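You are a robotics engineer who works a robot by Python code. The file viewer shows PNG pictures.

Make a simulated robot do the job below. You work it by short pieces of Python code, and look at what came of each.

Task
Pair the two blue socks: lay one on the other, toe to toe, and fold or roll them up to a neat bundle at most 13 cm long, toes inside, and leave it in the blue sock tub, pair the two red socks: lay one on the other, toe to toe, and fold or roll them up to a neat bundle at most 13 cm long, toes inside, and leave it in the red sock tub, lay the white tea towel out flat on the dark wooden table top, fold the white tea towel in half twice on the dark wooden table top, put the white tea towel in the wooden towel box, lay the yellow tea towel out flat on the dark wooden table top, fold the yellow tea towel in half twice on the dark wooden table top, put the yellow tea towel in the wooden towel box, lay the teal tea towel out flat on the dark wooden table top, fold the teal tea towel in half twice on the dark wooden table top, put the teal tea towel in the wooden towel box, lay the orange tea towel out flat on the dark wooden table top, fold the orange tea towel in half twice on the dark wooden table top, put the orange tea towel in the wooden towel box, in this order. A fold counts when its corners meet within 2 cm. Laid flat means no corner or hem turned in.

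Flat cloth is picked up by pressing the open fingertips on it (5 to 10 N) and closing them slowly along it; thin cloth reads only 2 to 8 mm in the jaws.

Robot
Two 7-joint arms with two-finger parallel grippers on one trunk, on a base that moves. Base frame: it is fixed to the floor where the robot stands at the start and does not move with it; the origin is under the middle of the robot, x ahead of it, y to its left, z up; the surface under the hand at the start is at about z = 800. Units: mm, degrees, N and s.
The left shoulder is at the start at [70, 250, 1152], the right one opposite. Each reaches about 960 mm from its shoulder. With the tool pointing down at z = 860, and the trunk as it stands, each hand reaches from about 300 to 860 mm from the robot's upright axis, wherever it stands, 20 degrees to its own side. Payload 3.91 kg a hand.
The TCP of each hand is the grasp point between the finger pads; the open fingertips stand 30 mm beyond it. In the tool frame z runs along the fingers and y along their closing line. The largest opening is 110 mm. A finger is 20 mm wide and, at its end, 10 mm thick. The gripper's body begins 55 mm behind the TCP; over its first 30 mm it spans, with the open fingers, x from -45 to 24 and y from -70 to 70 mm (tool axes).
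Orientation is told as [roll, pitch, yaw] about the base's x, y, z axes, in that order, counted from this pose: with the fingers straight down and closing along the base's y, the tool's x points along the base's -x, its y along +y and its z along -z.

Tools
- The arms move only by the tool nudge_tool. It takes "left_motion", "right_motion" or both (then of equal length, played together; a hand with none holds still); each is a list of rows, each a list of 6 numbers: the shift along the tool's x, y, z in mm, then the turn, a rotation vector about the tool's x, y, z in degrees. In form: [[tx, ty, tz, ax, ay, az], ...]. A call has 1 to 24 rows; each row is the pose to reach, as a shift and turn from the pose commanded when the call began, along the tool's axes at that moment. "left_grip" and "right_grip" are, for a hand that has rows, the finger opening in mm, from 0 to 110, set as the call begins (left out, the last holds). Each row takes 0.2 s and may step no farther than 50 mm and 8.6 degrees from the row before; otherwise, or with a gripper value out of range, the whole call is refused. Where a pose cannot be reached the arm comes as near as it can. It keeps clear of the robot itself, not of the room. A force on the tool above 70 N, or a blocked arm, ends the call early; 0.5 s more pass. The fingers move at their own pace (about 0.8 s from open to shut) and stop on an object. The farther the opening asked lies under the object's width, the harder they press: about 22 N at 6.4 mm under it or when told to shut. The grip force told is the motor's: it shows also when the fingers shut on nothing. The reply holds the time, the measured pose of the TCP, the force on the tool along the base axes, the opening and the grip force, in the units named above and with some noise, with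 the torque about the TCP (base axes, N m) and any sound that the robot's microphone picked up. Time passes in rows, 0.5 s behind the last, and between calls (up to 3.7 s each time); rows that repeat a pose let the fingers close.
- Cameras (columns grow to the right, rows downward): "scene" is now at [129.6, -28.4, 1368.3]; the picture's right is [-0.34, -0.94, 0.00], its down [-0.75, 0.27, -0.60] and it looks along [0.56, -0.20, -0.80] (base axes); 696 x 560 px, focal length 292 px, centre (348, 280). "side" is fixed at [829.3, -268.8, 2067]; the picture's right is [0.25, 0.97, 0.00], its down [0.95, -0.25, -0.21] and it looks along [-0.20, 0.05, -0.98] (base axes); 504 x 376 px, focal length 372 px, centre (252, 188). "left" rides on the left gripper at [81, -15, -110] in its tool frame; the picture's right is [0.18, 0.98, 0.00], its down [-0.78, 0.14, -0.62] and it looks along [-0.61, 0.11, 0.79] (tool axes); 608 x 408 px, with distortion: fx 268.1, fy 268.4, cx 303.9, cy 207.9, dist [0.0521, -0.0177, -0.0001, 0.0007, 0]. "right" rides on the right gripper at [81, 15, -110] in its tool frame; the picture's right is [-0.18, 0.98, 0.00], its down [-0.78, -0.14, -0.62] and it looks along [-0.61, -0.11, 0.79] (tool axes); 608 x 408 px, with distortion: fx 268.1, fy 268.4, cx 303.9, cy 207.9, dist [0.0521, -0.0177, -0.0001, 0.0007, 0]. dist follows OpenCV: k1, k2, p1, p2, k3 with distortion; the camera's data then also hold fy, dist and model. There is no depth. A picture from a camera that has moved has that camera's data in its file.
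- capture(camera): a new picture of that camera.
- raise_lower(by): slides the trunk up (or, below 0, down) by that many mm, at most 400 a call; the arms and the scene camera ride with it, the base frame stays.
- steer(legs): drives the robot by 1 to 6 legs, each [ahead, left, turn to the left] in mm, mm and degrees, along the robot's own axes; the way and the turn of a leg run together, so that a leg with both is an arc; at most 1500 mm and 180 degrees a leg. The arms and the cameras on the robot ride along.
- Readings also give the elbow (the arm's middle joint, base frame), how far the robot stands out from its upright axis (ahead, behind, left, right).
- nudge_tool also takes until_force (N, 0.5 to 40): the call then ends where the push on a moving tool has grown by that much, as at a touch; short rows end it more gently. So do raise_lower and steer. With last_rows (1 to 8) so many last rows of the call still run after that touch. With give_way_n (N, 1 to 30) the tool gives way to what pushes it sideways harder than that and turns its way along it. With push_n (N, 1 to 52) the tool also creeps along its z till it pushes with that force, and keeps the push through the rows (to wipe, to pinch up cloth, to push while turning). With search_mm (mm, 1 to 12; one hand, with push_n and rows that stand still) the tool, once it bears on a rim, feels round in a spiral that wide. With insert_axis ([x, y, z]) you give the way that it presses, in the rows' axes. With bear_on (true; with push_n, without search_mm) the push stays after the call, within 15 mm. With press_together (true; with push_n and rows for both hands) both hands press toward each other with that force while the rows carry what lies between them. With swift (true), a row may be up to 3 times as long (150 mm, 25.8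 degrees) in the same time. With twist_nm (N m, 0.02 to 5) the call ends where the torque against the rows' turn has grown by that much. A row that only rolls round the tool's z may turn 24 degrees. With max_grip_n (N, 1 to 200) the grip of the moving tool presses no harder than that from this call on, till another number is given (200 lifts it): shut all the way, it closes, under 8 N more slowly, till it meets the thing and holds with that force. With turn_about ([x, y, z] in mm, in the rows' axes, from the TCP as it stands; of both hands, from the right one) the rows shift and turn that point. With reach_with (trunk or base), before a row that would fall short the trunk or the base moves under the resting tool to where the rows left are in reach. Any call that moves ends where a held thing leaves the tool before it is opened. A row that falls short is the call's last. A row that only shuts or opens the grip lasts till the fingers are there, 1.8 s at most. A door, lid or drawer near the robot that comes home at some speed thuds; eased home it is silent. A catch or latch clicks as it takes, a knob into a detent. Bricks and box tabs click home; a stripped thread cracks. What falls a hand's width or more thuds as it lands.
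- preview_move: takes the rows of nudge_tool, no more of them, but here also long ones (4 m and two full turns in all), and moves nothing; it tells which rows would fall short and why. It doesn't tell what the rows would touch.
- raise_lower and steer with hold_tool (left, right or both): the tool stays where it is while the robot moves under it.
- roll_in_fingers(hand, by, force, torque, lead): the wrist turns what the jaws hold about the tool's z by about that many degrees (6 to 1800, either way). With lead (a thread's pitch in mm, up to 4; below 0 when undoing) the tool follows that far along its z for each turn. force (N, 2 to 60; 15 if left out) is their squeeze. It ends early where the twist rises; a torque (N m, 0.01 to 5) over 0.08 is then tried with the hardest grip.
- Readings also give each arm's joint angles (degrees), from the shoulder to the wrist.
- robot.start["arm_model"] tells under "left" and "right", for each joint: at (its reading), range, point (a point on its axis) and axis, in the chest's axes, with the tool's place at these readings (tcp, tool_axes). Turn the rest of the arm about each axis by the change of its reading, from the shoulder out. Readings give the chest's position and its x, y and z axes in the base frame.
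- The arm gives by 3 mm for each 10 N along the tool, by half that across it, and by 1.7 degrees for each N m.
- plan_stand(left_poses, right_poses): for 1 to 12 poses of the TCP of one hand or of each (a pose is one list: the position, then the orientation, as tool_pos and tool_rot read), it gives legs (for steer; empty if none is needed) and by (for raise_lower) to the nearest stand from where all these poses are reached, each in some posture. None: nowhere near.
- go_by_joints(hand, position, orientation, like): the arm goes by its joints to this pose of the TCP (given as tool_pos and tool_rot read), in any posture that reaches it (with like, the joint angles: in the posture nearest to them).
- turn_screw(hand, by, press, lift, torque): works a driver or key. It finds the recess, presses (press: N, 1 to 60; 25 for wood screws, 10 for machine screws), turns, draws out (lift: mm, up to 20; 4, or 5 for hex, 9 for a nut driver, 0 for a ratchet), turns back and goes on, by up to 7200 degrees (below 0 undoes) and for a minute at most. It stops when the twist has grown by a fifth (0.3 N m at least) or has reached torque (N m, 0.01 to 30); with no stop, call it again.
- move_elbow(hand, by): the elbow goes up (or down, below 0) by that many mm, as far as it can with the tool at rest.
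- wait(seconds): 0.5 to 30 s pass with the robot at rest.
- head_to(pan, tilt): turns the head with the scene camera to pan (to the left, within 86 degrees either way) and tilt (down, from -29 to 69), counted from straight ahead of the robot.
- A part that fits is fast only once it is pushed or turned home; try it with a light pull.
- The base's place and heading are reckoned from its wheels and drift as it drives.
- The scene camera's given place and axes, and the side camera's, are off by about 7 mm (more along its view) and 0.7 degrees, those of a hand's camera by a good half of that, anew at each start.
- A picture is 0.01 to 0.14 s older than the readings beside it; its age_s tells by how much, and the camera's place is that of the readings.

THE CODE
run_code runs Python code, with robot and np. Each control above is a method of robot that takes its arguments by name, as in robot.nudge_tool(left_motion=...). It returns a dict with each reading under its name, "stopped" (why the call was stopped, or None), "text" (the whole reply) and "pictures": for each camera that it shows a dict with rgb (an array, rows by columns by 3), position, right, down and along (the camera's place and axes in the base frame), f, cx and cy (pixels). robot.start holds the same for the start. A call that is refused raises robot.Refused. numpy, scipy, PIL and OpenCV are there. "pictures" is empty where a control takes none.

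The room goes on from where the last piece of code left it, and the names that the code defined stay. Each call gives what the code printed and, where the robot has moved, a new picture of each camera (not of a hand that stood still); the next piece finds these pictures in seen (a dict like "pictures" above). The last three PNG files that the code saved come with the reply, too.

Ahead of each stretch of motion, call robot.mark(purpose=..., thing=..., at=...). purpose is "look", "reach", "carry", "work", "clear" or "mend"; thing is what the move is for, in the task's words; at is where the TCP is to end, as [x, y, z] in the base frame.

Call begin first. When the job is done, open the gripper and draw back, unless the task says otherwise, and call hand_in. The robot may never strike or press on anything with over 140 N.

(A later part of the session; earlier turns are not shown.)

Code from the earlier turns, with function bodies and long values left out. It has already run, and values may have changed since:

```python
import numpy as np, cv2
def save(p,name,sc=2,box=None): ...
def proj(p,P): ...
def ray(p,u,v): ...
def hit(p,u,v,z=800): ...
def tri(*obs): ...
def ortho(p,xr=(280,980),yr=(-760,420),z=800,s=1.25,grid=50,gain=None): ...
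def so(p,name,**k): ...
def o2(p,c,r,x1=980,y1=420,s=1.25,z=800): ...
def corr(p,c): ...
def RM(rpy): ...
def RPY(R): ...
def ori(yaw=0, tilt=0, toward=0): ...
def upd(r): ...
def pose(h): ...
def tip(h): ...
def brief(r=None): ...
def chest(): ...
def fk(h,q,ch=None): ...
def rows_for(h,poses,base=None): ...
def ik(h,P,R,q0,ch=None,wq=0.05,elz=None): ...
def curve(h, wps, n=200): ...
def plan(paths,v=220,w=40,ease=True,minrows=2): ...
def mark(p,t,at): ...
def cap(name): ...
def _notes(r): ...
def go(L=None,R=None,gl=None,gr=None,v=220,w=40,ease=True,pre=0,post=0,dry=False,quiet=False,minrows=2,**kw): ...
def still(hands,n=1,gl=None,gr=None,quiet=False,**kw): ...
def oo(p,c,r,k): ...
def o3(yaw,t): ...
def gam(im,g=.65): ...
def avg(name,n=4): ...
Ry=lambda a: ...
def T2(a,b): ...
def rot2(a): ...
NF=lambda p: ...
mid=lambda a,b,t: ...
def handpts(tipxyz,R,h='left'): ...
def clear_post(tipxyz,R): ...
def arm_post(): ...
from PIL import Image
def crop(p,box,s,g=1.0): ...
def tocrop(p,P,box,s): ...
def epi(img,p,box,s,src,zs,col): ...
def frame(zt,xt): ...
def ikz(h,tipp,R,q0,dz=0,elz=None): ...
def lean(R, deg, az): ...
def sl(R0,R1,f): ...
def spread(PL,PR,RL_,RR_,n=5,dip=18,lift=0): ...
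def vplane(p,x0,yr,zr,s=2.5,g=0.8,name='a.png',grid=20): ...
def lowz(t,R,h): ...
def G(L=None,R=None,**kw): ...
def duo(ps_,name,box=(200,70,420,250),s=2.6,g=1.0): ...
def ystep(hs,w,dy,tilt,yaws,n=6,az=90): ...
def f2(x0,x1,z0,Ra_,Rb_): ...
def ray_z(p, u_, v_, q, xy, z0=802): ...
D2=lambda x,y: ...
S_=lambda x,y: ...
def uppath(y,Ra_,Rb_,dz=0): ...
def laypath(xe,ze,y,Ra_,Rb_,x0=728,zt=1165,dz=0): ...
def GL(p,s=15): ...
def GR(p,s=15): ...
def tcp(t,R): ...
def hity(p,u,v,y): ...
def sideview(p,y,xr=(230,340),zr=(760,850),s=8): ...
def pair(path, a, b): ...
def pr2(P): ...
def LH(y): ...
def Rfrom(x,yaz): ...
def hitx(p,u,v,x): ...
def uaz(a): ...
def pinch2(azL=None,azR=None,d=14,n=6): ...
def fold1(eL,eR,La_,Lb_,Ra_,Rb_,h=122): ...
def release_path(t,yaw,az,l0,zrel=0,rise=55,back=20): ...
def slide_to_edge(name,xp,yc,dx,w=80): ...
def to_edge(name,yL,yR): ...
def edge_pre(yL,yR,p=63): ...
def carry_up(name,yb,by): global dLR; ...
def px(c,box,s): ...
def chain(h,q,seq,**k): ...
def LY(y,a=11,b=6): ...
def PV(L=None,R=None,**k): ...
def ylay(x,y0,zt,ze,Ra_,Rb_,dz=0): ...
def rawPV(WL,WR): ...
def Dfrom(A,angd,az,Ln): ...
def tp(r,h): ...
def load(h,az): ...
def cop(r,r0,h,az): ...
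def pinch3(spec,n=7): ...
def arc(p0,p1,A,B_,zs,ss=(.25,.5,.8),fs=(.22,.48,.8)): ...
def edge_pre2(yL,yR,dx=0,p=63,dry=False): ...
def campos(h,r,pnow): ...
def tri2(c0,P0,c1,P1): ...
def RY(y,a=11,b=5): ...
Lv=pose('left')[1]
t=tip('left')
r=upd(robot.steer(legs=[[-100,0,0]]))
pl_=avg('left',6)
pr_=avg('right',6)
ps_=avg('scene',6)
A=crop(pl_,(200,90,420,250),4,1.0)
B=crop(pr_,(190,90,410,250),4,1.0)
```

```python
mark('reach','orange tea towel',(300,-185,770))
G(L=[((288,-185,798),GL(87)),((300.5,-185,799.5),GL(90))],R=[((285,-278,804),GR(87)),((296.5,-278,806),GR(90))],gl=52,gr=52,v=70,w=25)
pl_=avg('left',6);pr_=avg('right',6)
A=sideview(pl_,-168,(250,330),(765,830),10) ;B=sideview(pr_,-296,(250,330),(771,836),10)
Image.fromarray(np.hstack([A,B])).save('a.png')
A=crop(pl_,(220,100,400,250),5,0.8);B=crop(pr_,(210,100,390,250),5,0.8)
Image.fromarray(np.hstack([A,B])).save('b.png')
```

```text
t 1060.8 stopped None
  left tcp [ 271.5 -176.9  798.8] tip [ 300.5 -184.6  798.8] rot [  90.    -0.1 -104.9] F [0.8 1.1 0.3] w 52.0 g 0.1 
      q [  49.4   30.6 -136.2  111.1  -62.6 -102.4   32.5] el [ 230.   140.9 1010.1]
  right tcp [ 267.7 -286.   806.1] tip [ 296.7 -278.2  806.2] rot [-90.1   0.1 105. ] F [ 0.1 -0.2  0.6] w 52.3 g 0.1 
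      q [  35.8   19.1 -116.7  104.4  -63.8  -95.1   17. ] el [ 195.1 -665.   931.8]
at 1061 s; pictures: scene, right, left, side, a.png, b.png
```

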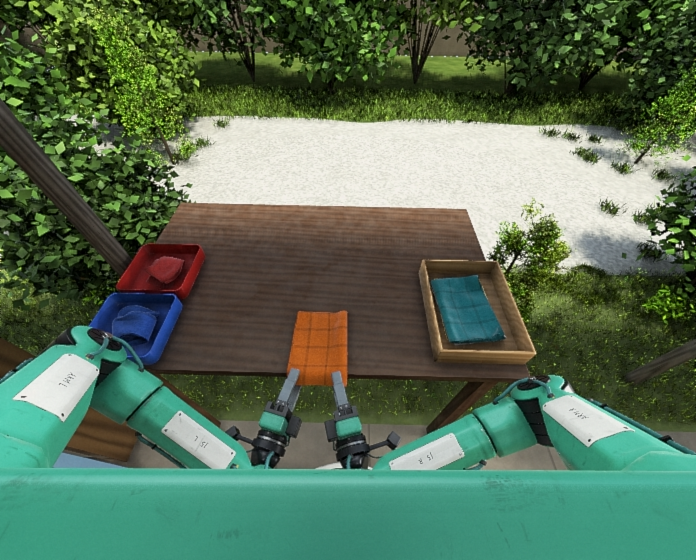

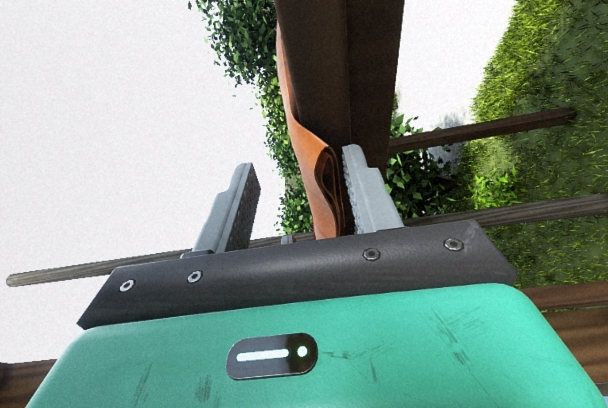

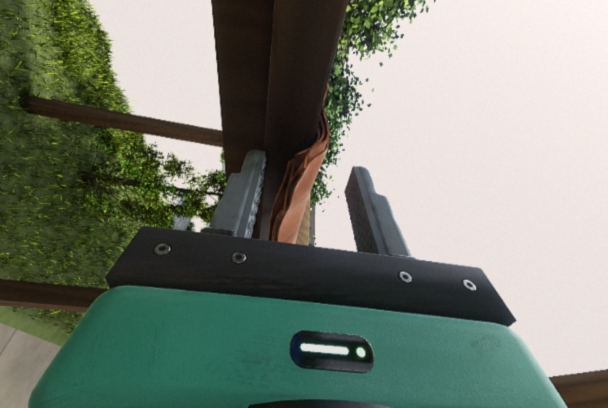

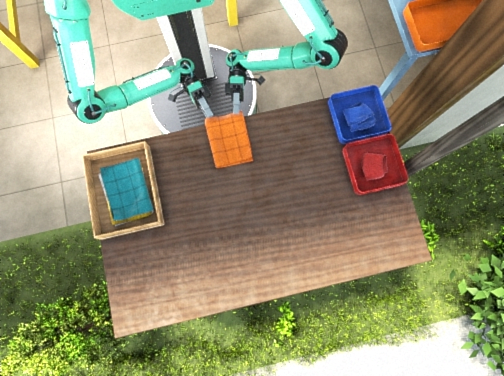

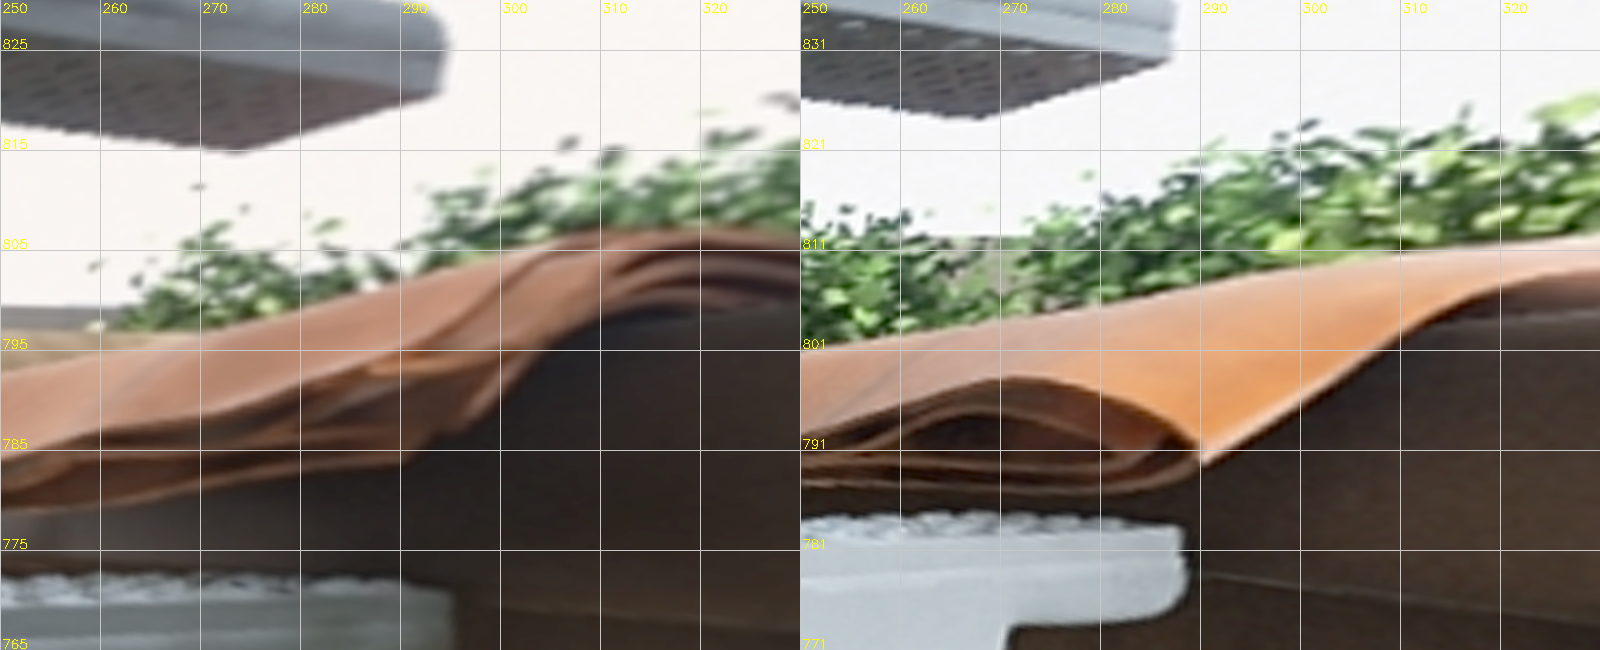

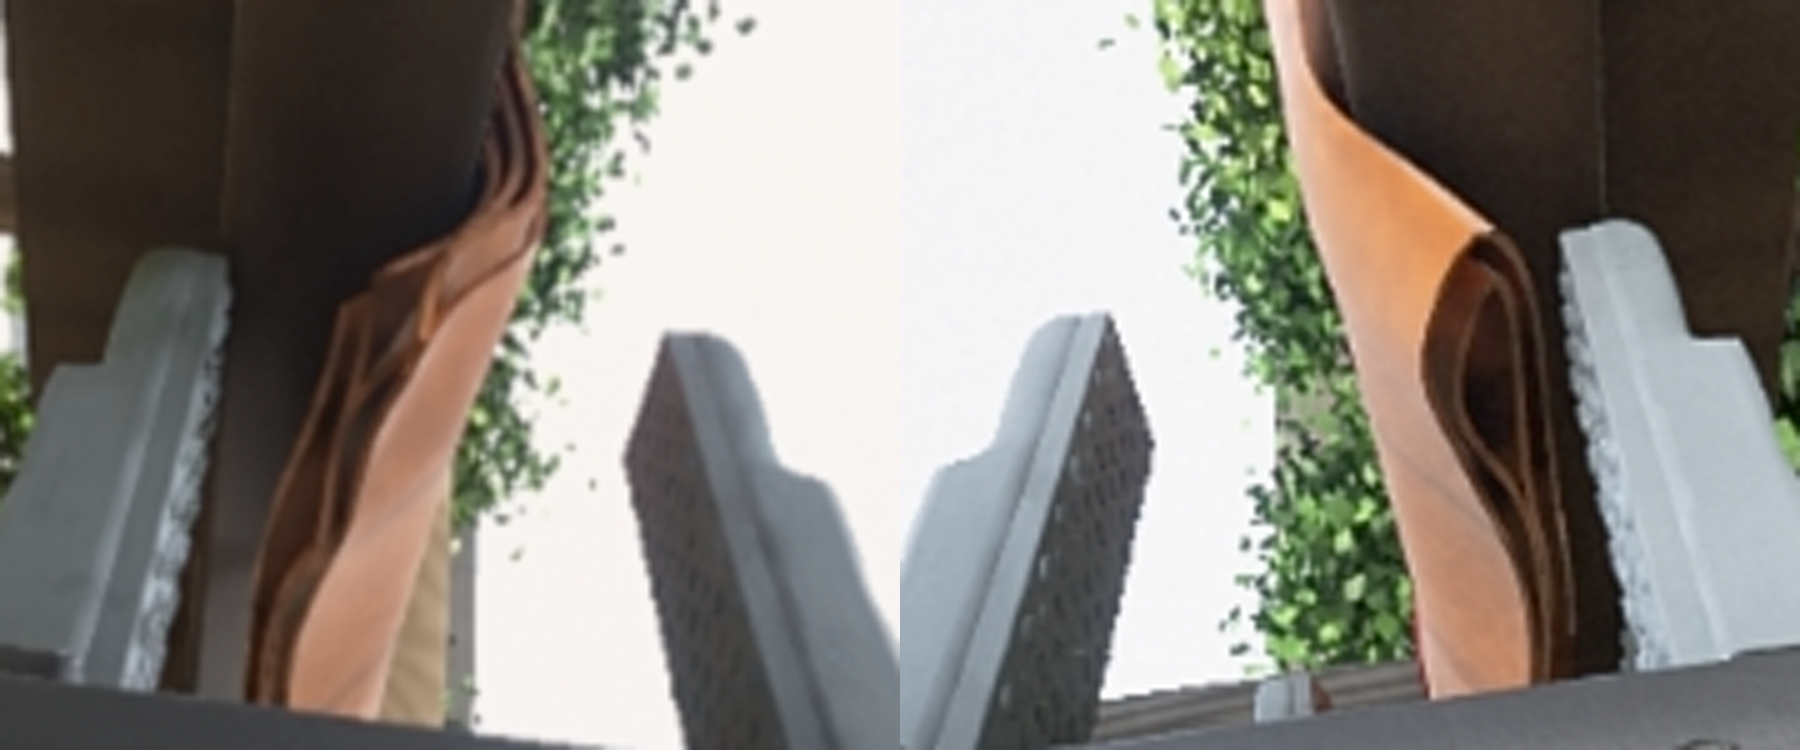

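```python
mark('reach','orange tea towel',(300,-185,772))
go(L=[((300.5,-185,802),GL(90))],R=[((297.5,-278,808.5),GR(90))],gl=0,gr=0,v=8,post=4,max_grip_n=21)
pl_=avg('left',6);pr_=avg('right',6);ps_=avg('scene',6)
A=crop(pl_,(240,100,380,250),6,0.8);B=crop(pr_,(230,100,370,250),6,0.8)
Image.fromarray(np.hstack([A,B])).save('b.png')
so(ps_,'c.png',xr=(220,500),yr=(-380,-90),z=803,s=3,grid=50)
so(ps_,'a.png',xr=(300,680),yr=(-780,-480),z=838,s=2.6,grid=50)
```

```text
t 1062.9 stopped None
  left tcp [ 271.6 -177.4  801.5] tip [ 300.6 -185.2  801.4] rot [  89.9   -0.1 -105. ] F [0.9 0.9 0.3] w 4.4 g 22.3 
      q [  45.    34.3 -129.6  111.6  -66.4  -97.1   29.7] el [ 202.9  161.9 1000.9]
  right tcp [ 268.4 -285.5  808.8] tip [ 297.4 -277.7  808.7] rot [-89.9   0.1 105. ] F [ 0.7 -0.4  0.5] w 4.7 g 21.9 
      q [  35.9   19.2 -116.5  104.8  -63.5  -95.    16.6] el [ 194.9 -666.1  933.9]
at 1063 s; pictures: scene, right, left, side, b.png, c.png, a.png
```

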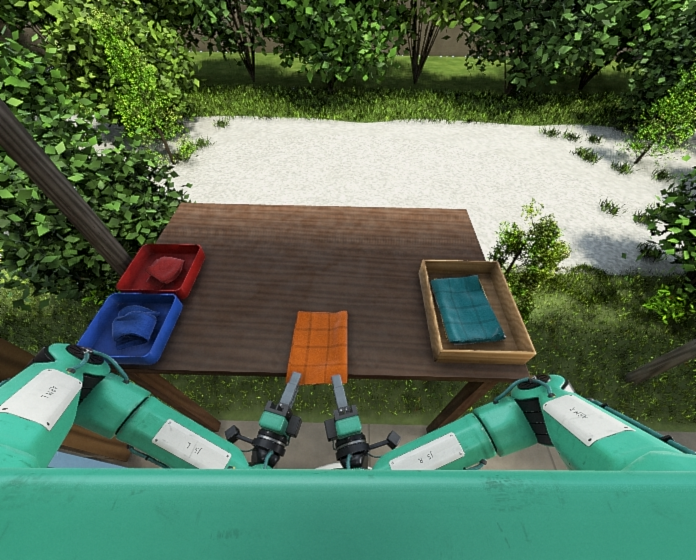

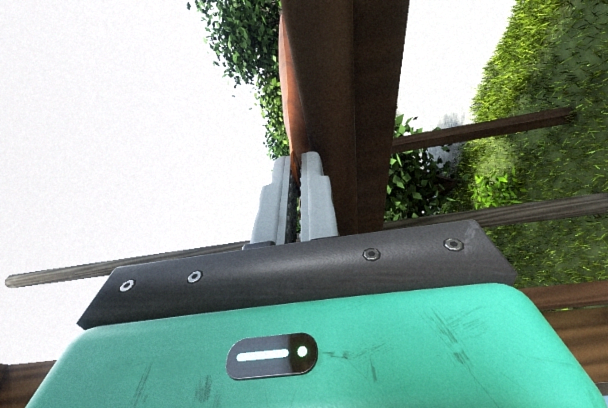

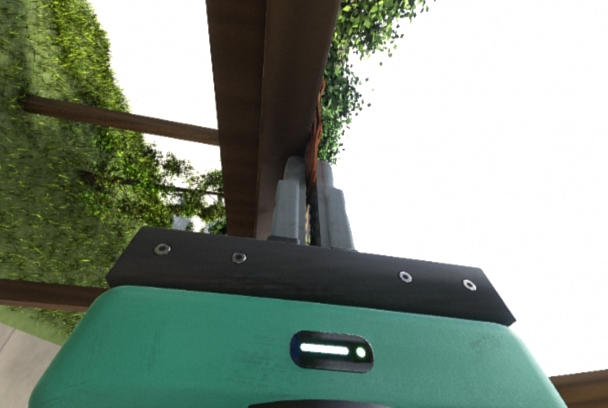

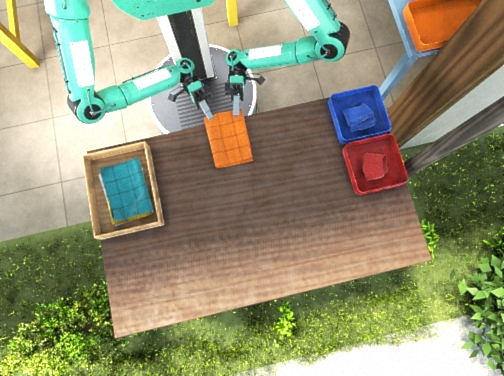

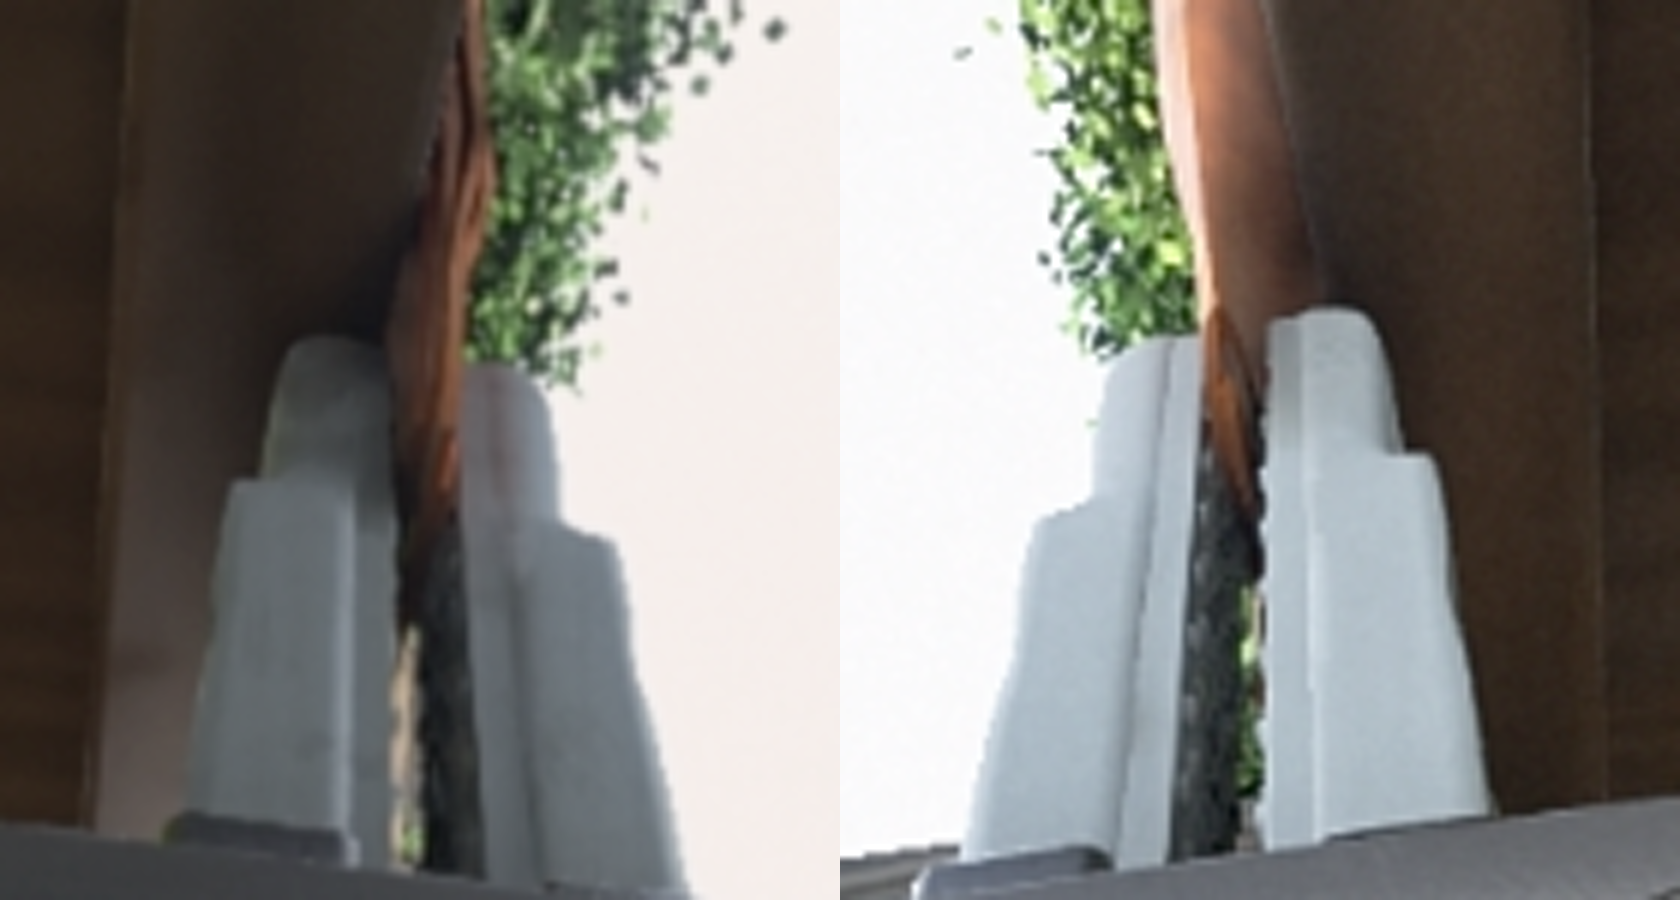

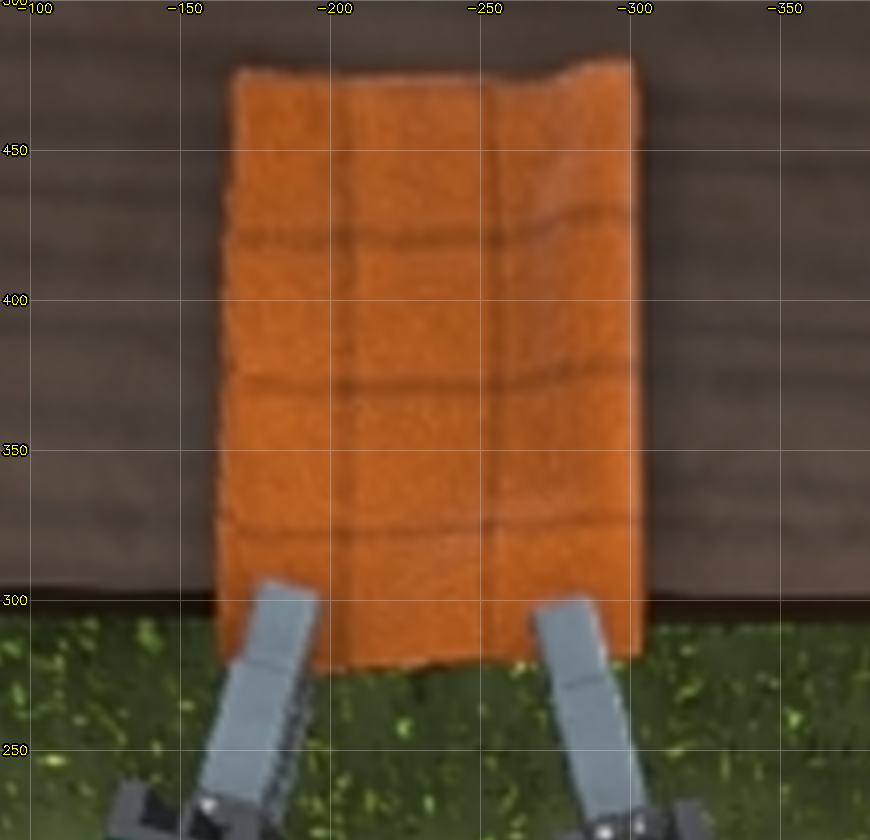

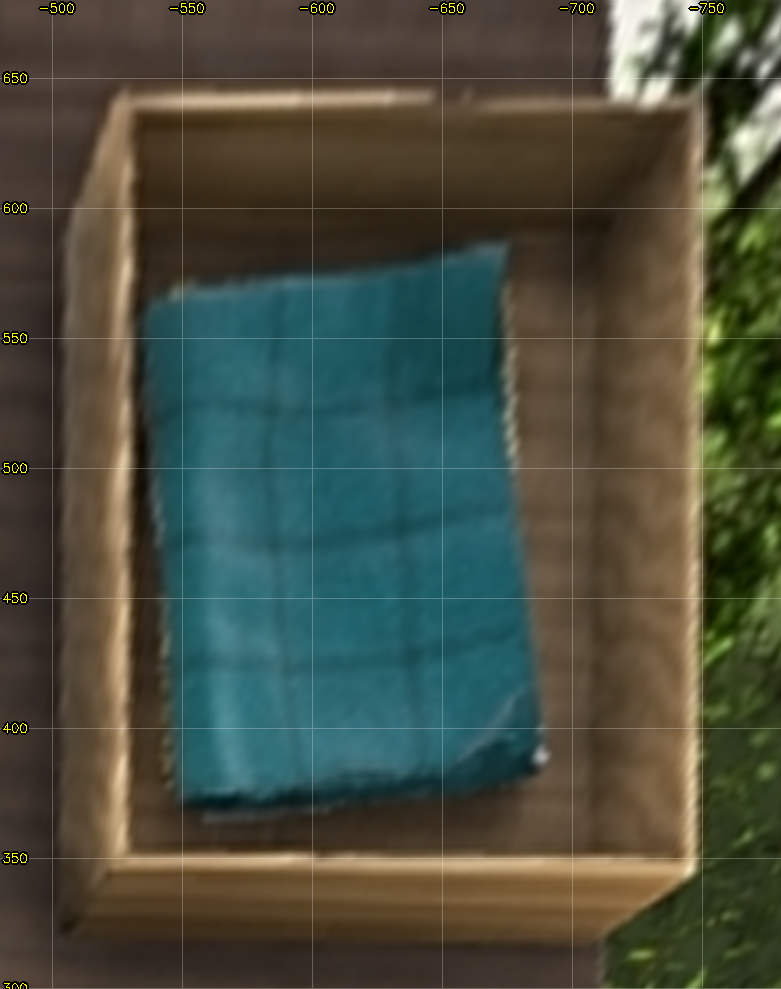

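```python
a,b=tip('left'),tip('right');dLR=b-a;print(dLR)
WL,WR=pair([(-1,0,24,82),(35,0,97,56),(94,-6,178,27),(160,-50,272,9)],a,b)
print(PV(L=WL,R=WR,v=150,w=40))
mark('carry','orange tea towel',(412,-579,858))
G(L=WL,R=WR,v=150,w=40,max_grip_n=200)
r=upd(robot.steer(legs=[[0,-110,0]]));print(r['robot x, y, heading'],r['stopped']);brief()
WL,WR=pr2([(540,-490,1096,5),(588,-572,1070,4)])
print(PV(L=WL,R=WR,v=130,w=30))
```

```text
[ -3.2 -92.6   7.3]
every row is in reach
t 1066.1 stopped None
  left tcp [ 455.5 -229.7 1102.5] tip [ 460.  -237.3 1073.8] rot [  9.3 -14.5 -92.8] F [ 0.  -0.3  0.3] w 4.4 g 21.5 
      q [ 92.6  36.2 -87.7 111.3  88.6 -76.3 -16.3] el [ 307.1  169.9 1267. ]
  right tcp [ 452.4 -336.6 1109.6] tip [ 457.1 -328.8 1081. ] rot [ -9.7 -14.9  92.7] F [ 0.   1.  -0.8] w 4.7 g 22.1 
      q [ 69.2  25.4 -58.3 110.4  72.9 -99.8 -15.8] el [ 326.  -706.1 1128.9]
[-95.2, -411.8, 0.3] None
t 1068.1 stopped None
  left tcp [ 455.9 -337.8 1102.2] tip [ 460.4 -345.4 1073.5] rot [  9.3 -14.5 -92.8] F [ 0.1 -0.6  0.5] w 4.4 g 21.7 
      q [ 92.6  36.2 -87.7 111.3  88.6 -76.3 -16.3] el [ 305.9   61.1 1267.1]
  right tcp [ 452.9 -444.3 1109.7] tip [ 457.3 -436.5 1081.1] rot [ -9.2 -14.9  92.6] F [ 0.   1.5 -0.7] w 4.7 g 22.0 
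      q [  69.2   25.3  -58.2  110.1   73.3 -100.   -15.9] el [ 327.1 -814.  1129.1]
every row is in reach
at 1068 s; pictures: scene, right, left, side
```

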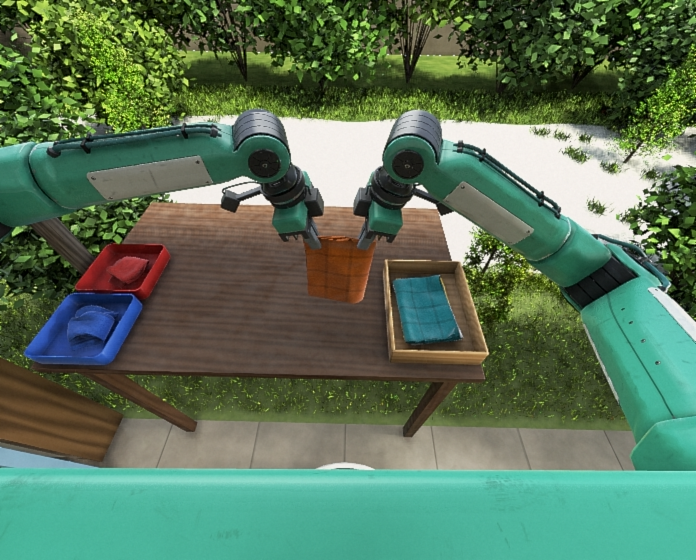

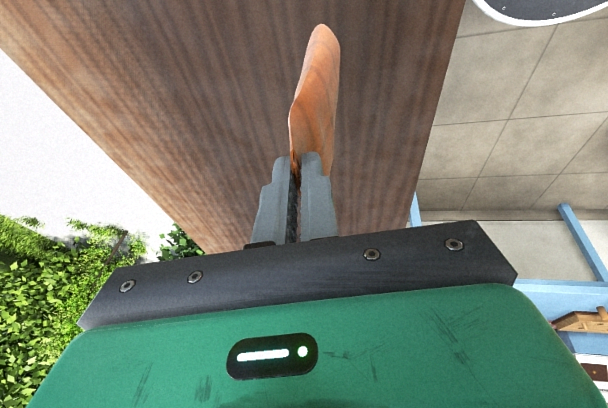

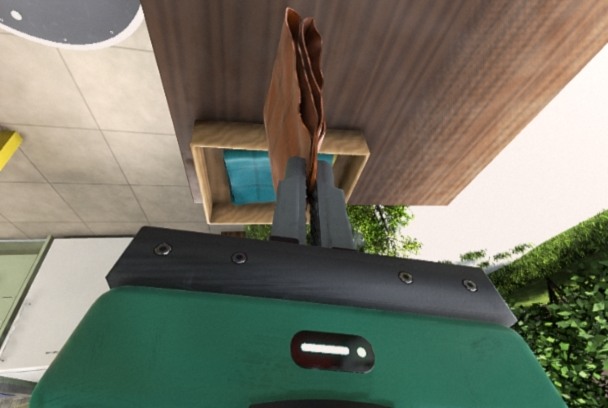

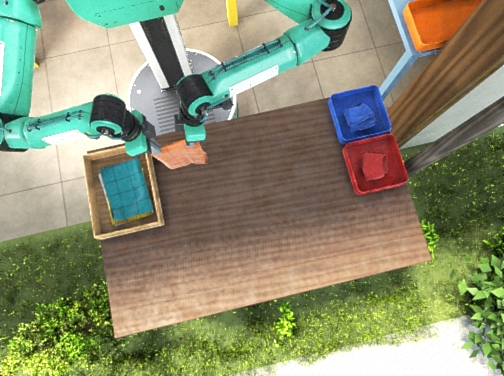

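```python
G(L=WL,R=WR,v=130,w=30)
pl_=avg('left',6);pr_=avg('right',6);ps_=avg('scene',6);pd_=avg('side',6)
A=crop(pl_,(180,0,460,240),3,0.9);B=crop(pr_,(150,0,430,240),3,0.9)
Image.fromarray(np.hstack([A,B])).save('b.png')
Image.fromarray(crop(ps_,(370,190,510,370),6,0.8)).save('a.png')
```

```text
t 1071.6 stopped None
  left tcp [ 585.9 -566.7 1098.9] tip [ 588.1 -574.4 1070. ] rot [  4.4 -14.8 -91.1] F [ 0.1 -2.3 -0.2] w 4.4 g 21.7 
      q [ 92.2  -3.4 -87.3  58.3  93.9 -78.1 -29.5] el [ 371.  -201.8 1264.2]
  right tcp [ 582.4 -673.5 1105.4] tip [ 584.5 -665.6 1076.5] rot [ -4.3 -15.2  90.9] F [ 0.   3.3 -0.5] w 4.7 g 22.3 
      q [  69.7   41.   -50.9   86.1   81.3 -100.5  -51.2] el [ 276.1 -909.2 1152. ]
at 1073 s; pictures: scene, right, left, side, b.png, a.png
```

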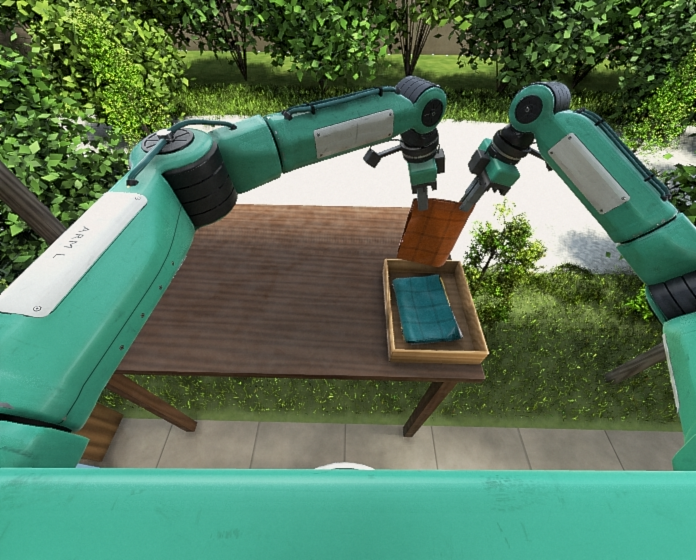

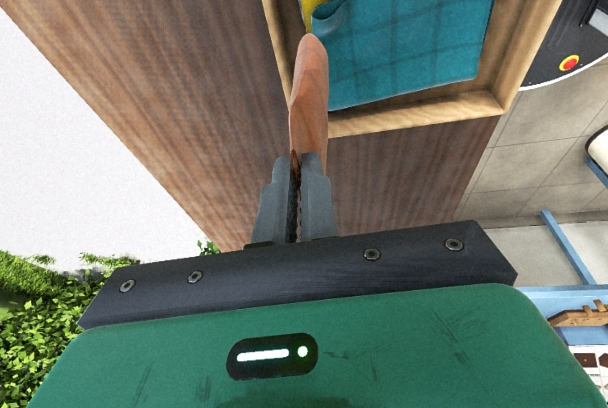

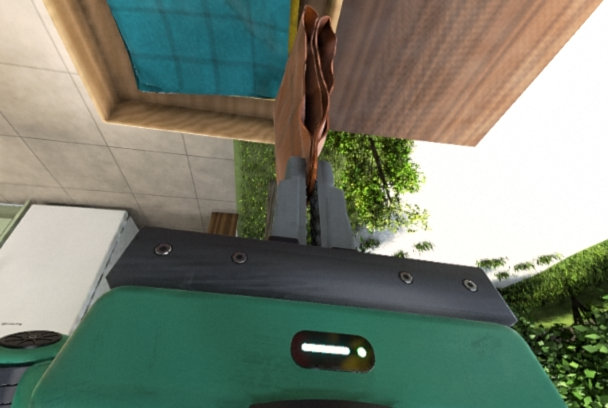

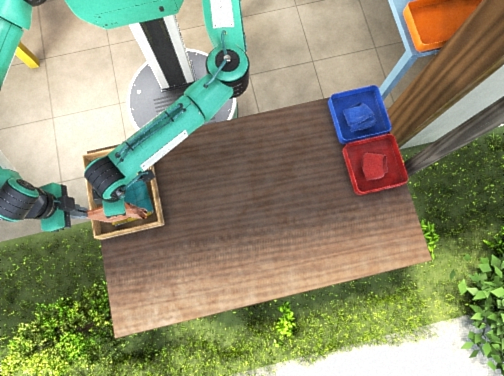

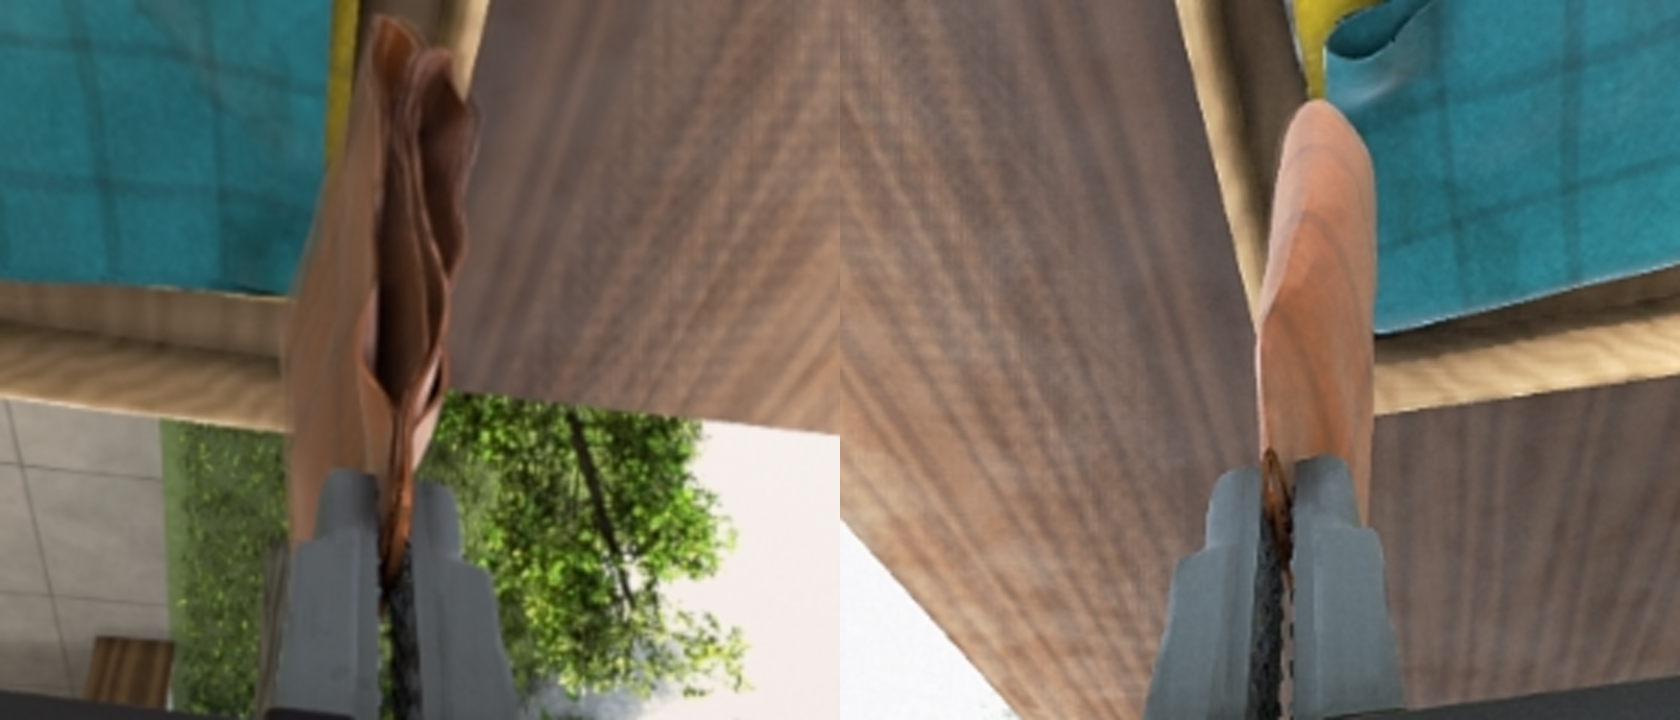

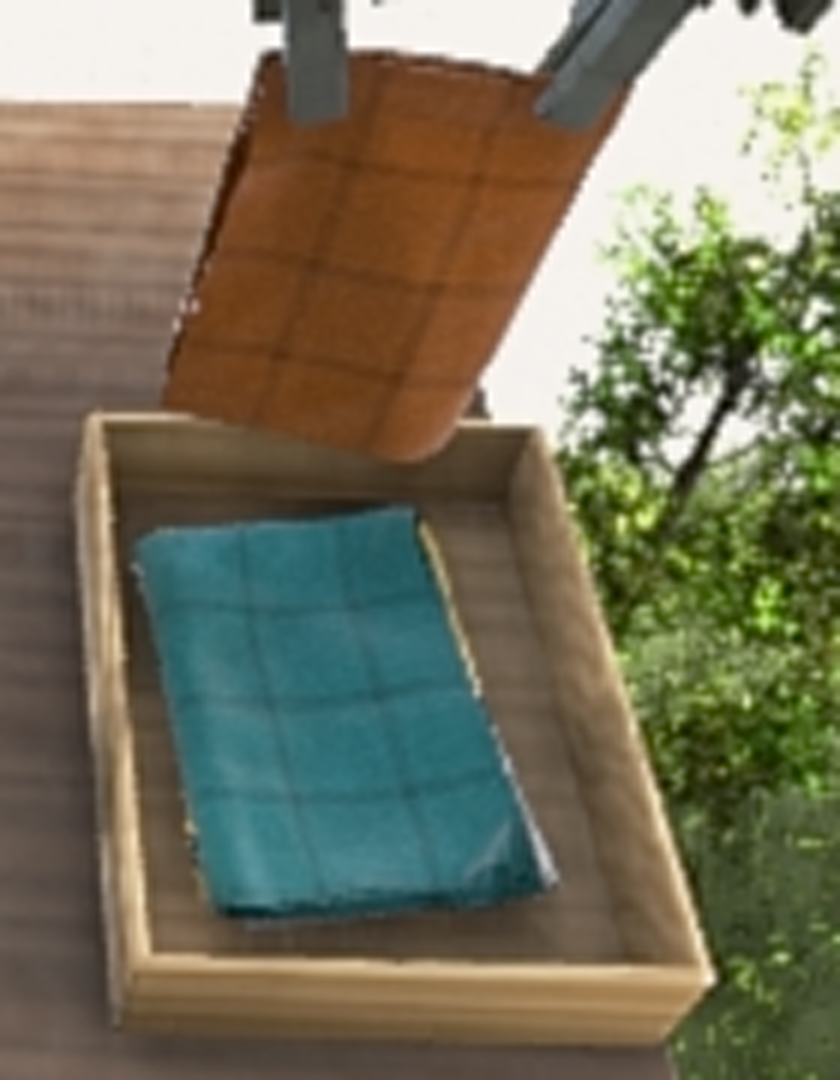

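```python
print('bottom left',tri((pl_,309,6),(ps_,397.2,257.5)))
print('bottom left 2',tri((pl_,328,17),(ps_,397.2,257.5)))
print('bottom right',tri((pr_,310,33),(ps_,438.3,267)))
print('teal far right top',tri((pr_,312,17),(ps_,439,274.5)))
print('teal far left',tri((pr_,330,111),(ps_,393.5,280)))
print('teal near left',tri((pr_,478,79),(ps_,405.5,341.5)))
print('teal near right',tri((pl_,139,91),(ps_,460,337)))
print('box far wall rim (L)',hit(pl_,340,0,859),hit(pl_,330,30,859),' (R)',hit(pr_,275,0,864),hit(pr_,285,80,864))
A=ortho(pl_,xr=(340,640),yr=(-750,-510),z=838,s=3,grid=20);B=ortho(pr_,xr=(340,640),yr=(-750,-510),z=845,s=3,grid=20)
Image.fromarray(np.hstack([A,B])).save('a.png')
```

```text
bottom left (array([ 589.6, -543.3,  897.4]), [2.4740652611465834, 2.4740652611464444])
bottom left 2 (array([ 611.3, -551.8,  876.1]), [0.9404899479116405, 0.9404899479115879])
bottom right (array([ 579.6, -657.9,  877. ]), [3.298987868164105, 3.2989878681642435])
teal far right top (array([ 575.8, -664. ,  851.7]), [5.118949323059706, 5.118949323059769])
teal far left (array([ 567.4, -538.6,  836. ]), [5.322284985064498, 5.3222849850647265])
teal near left (array([ 374.7, -551. ,  834.9]), [3.665808822973658, 3.6658088229735752])
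teal near right (array([ 387. , -688.6,  833.7]), [0.2730923934789423, 0.2730923934789309])
box far wall rim (L) [ 622.6 -542.5  859. ] [ 619.1 -569.1  859. ]  (R) [ 612.4 -684.1  864. ] [ 621.  -604.8  864. ]
at 1073 s; pictures: a.png
```

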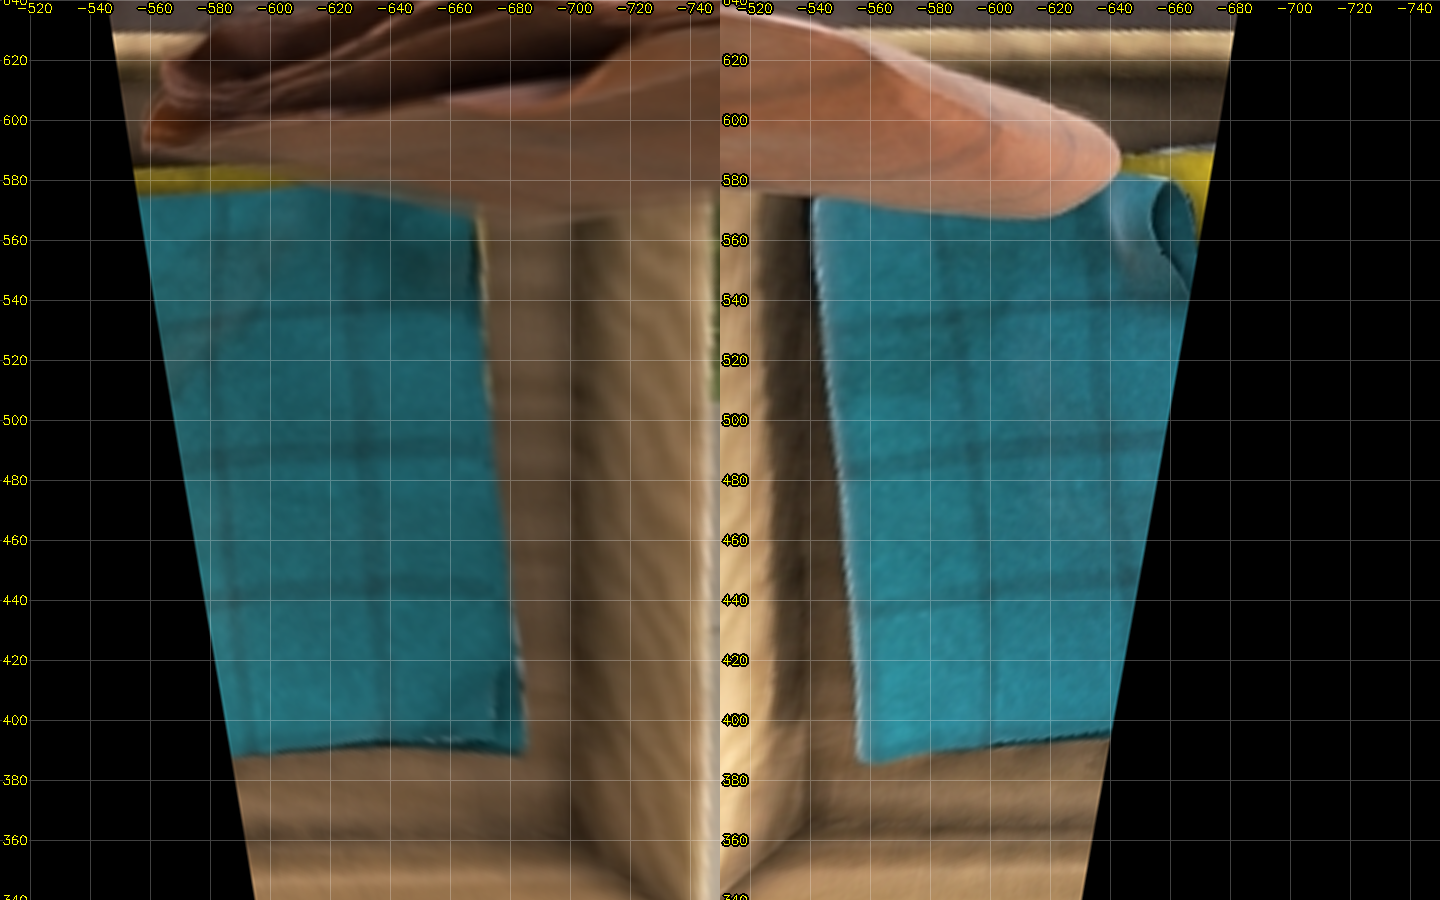

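```python
dLR=np.array([-3.2,-91.8,7.0])
WL,WR=pr2([(582,-573,1042,4),(580,-573,1015,5),(553,-574,1002,10),(513,-576,960,17),(463,-578,909,22),(428,-579,873,25),(413,-579,860,26)])
print(PV(L=WL,R=WR,v=95,w=25))
mark('carry','orange tea towel',(400,-579,856))
G(L=WL,R=WR,v=95,w=25)
pl_=avg('left',6);pr_=avg('right',6);ps_=avg('scene',6);pd_=avg('side',6)
save(pl_,'a.png',2);save(pr_,'b.png',2)
Image.fromarray(crop(ps_,(370,230,510,380),7,0.8)).save('c.png')
```

```text
every row is in reach
t 1077.1 stopped None
  left tcp [ 399.7 -572.4  886.8] tip [ 412.2 -580.4  860.7] rot [ 26.4 -13.8 -96.9] F [ 0.4 -5.1  0.3] w 4.4 g 22.1 
      q [  78.8    1.1 -108.8   98.3   45.   -64.8   18.4] el [ 365.1 -170.2 1165.2]
  right tcp [ 396.9 -679.4  893.6] tip [ 409.3 -671.6  867.4] rot [-26.3 -13.4  97. ] F [0.  5.6 0.2] w 4.4 g 21.9 
      q [ 30.8  64.7 -54.6 125.   47.8 -59.4 -36. ] el [   84. -1015.  1096.]
at 1077 s; pictures: scene, right, left, side, a.png, b.png, c.png
```

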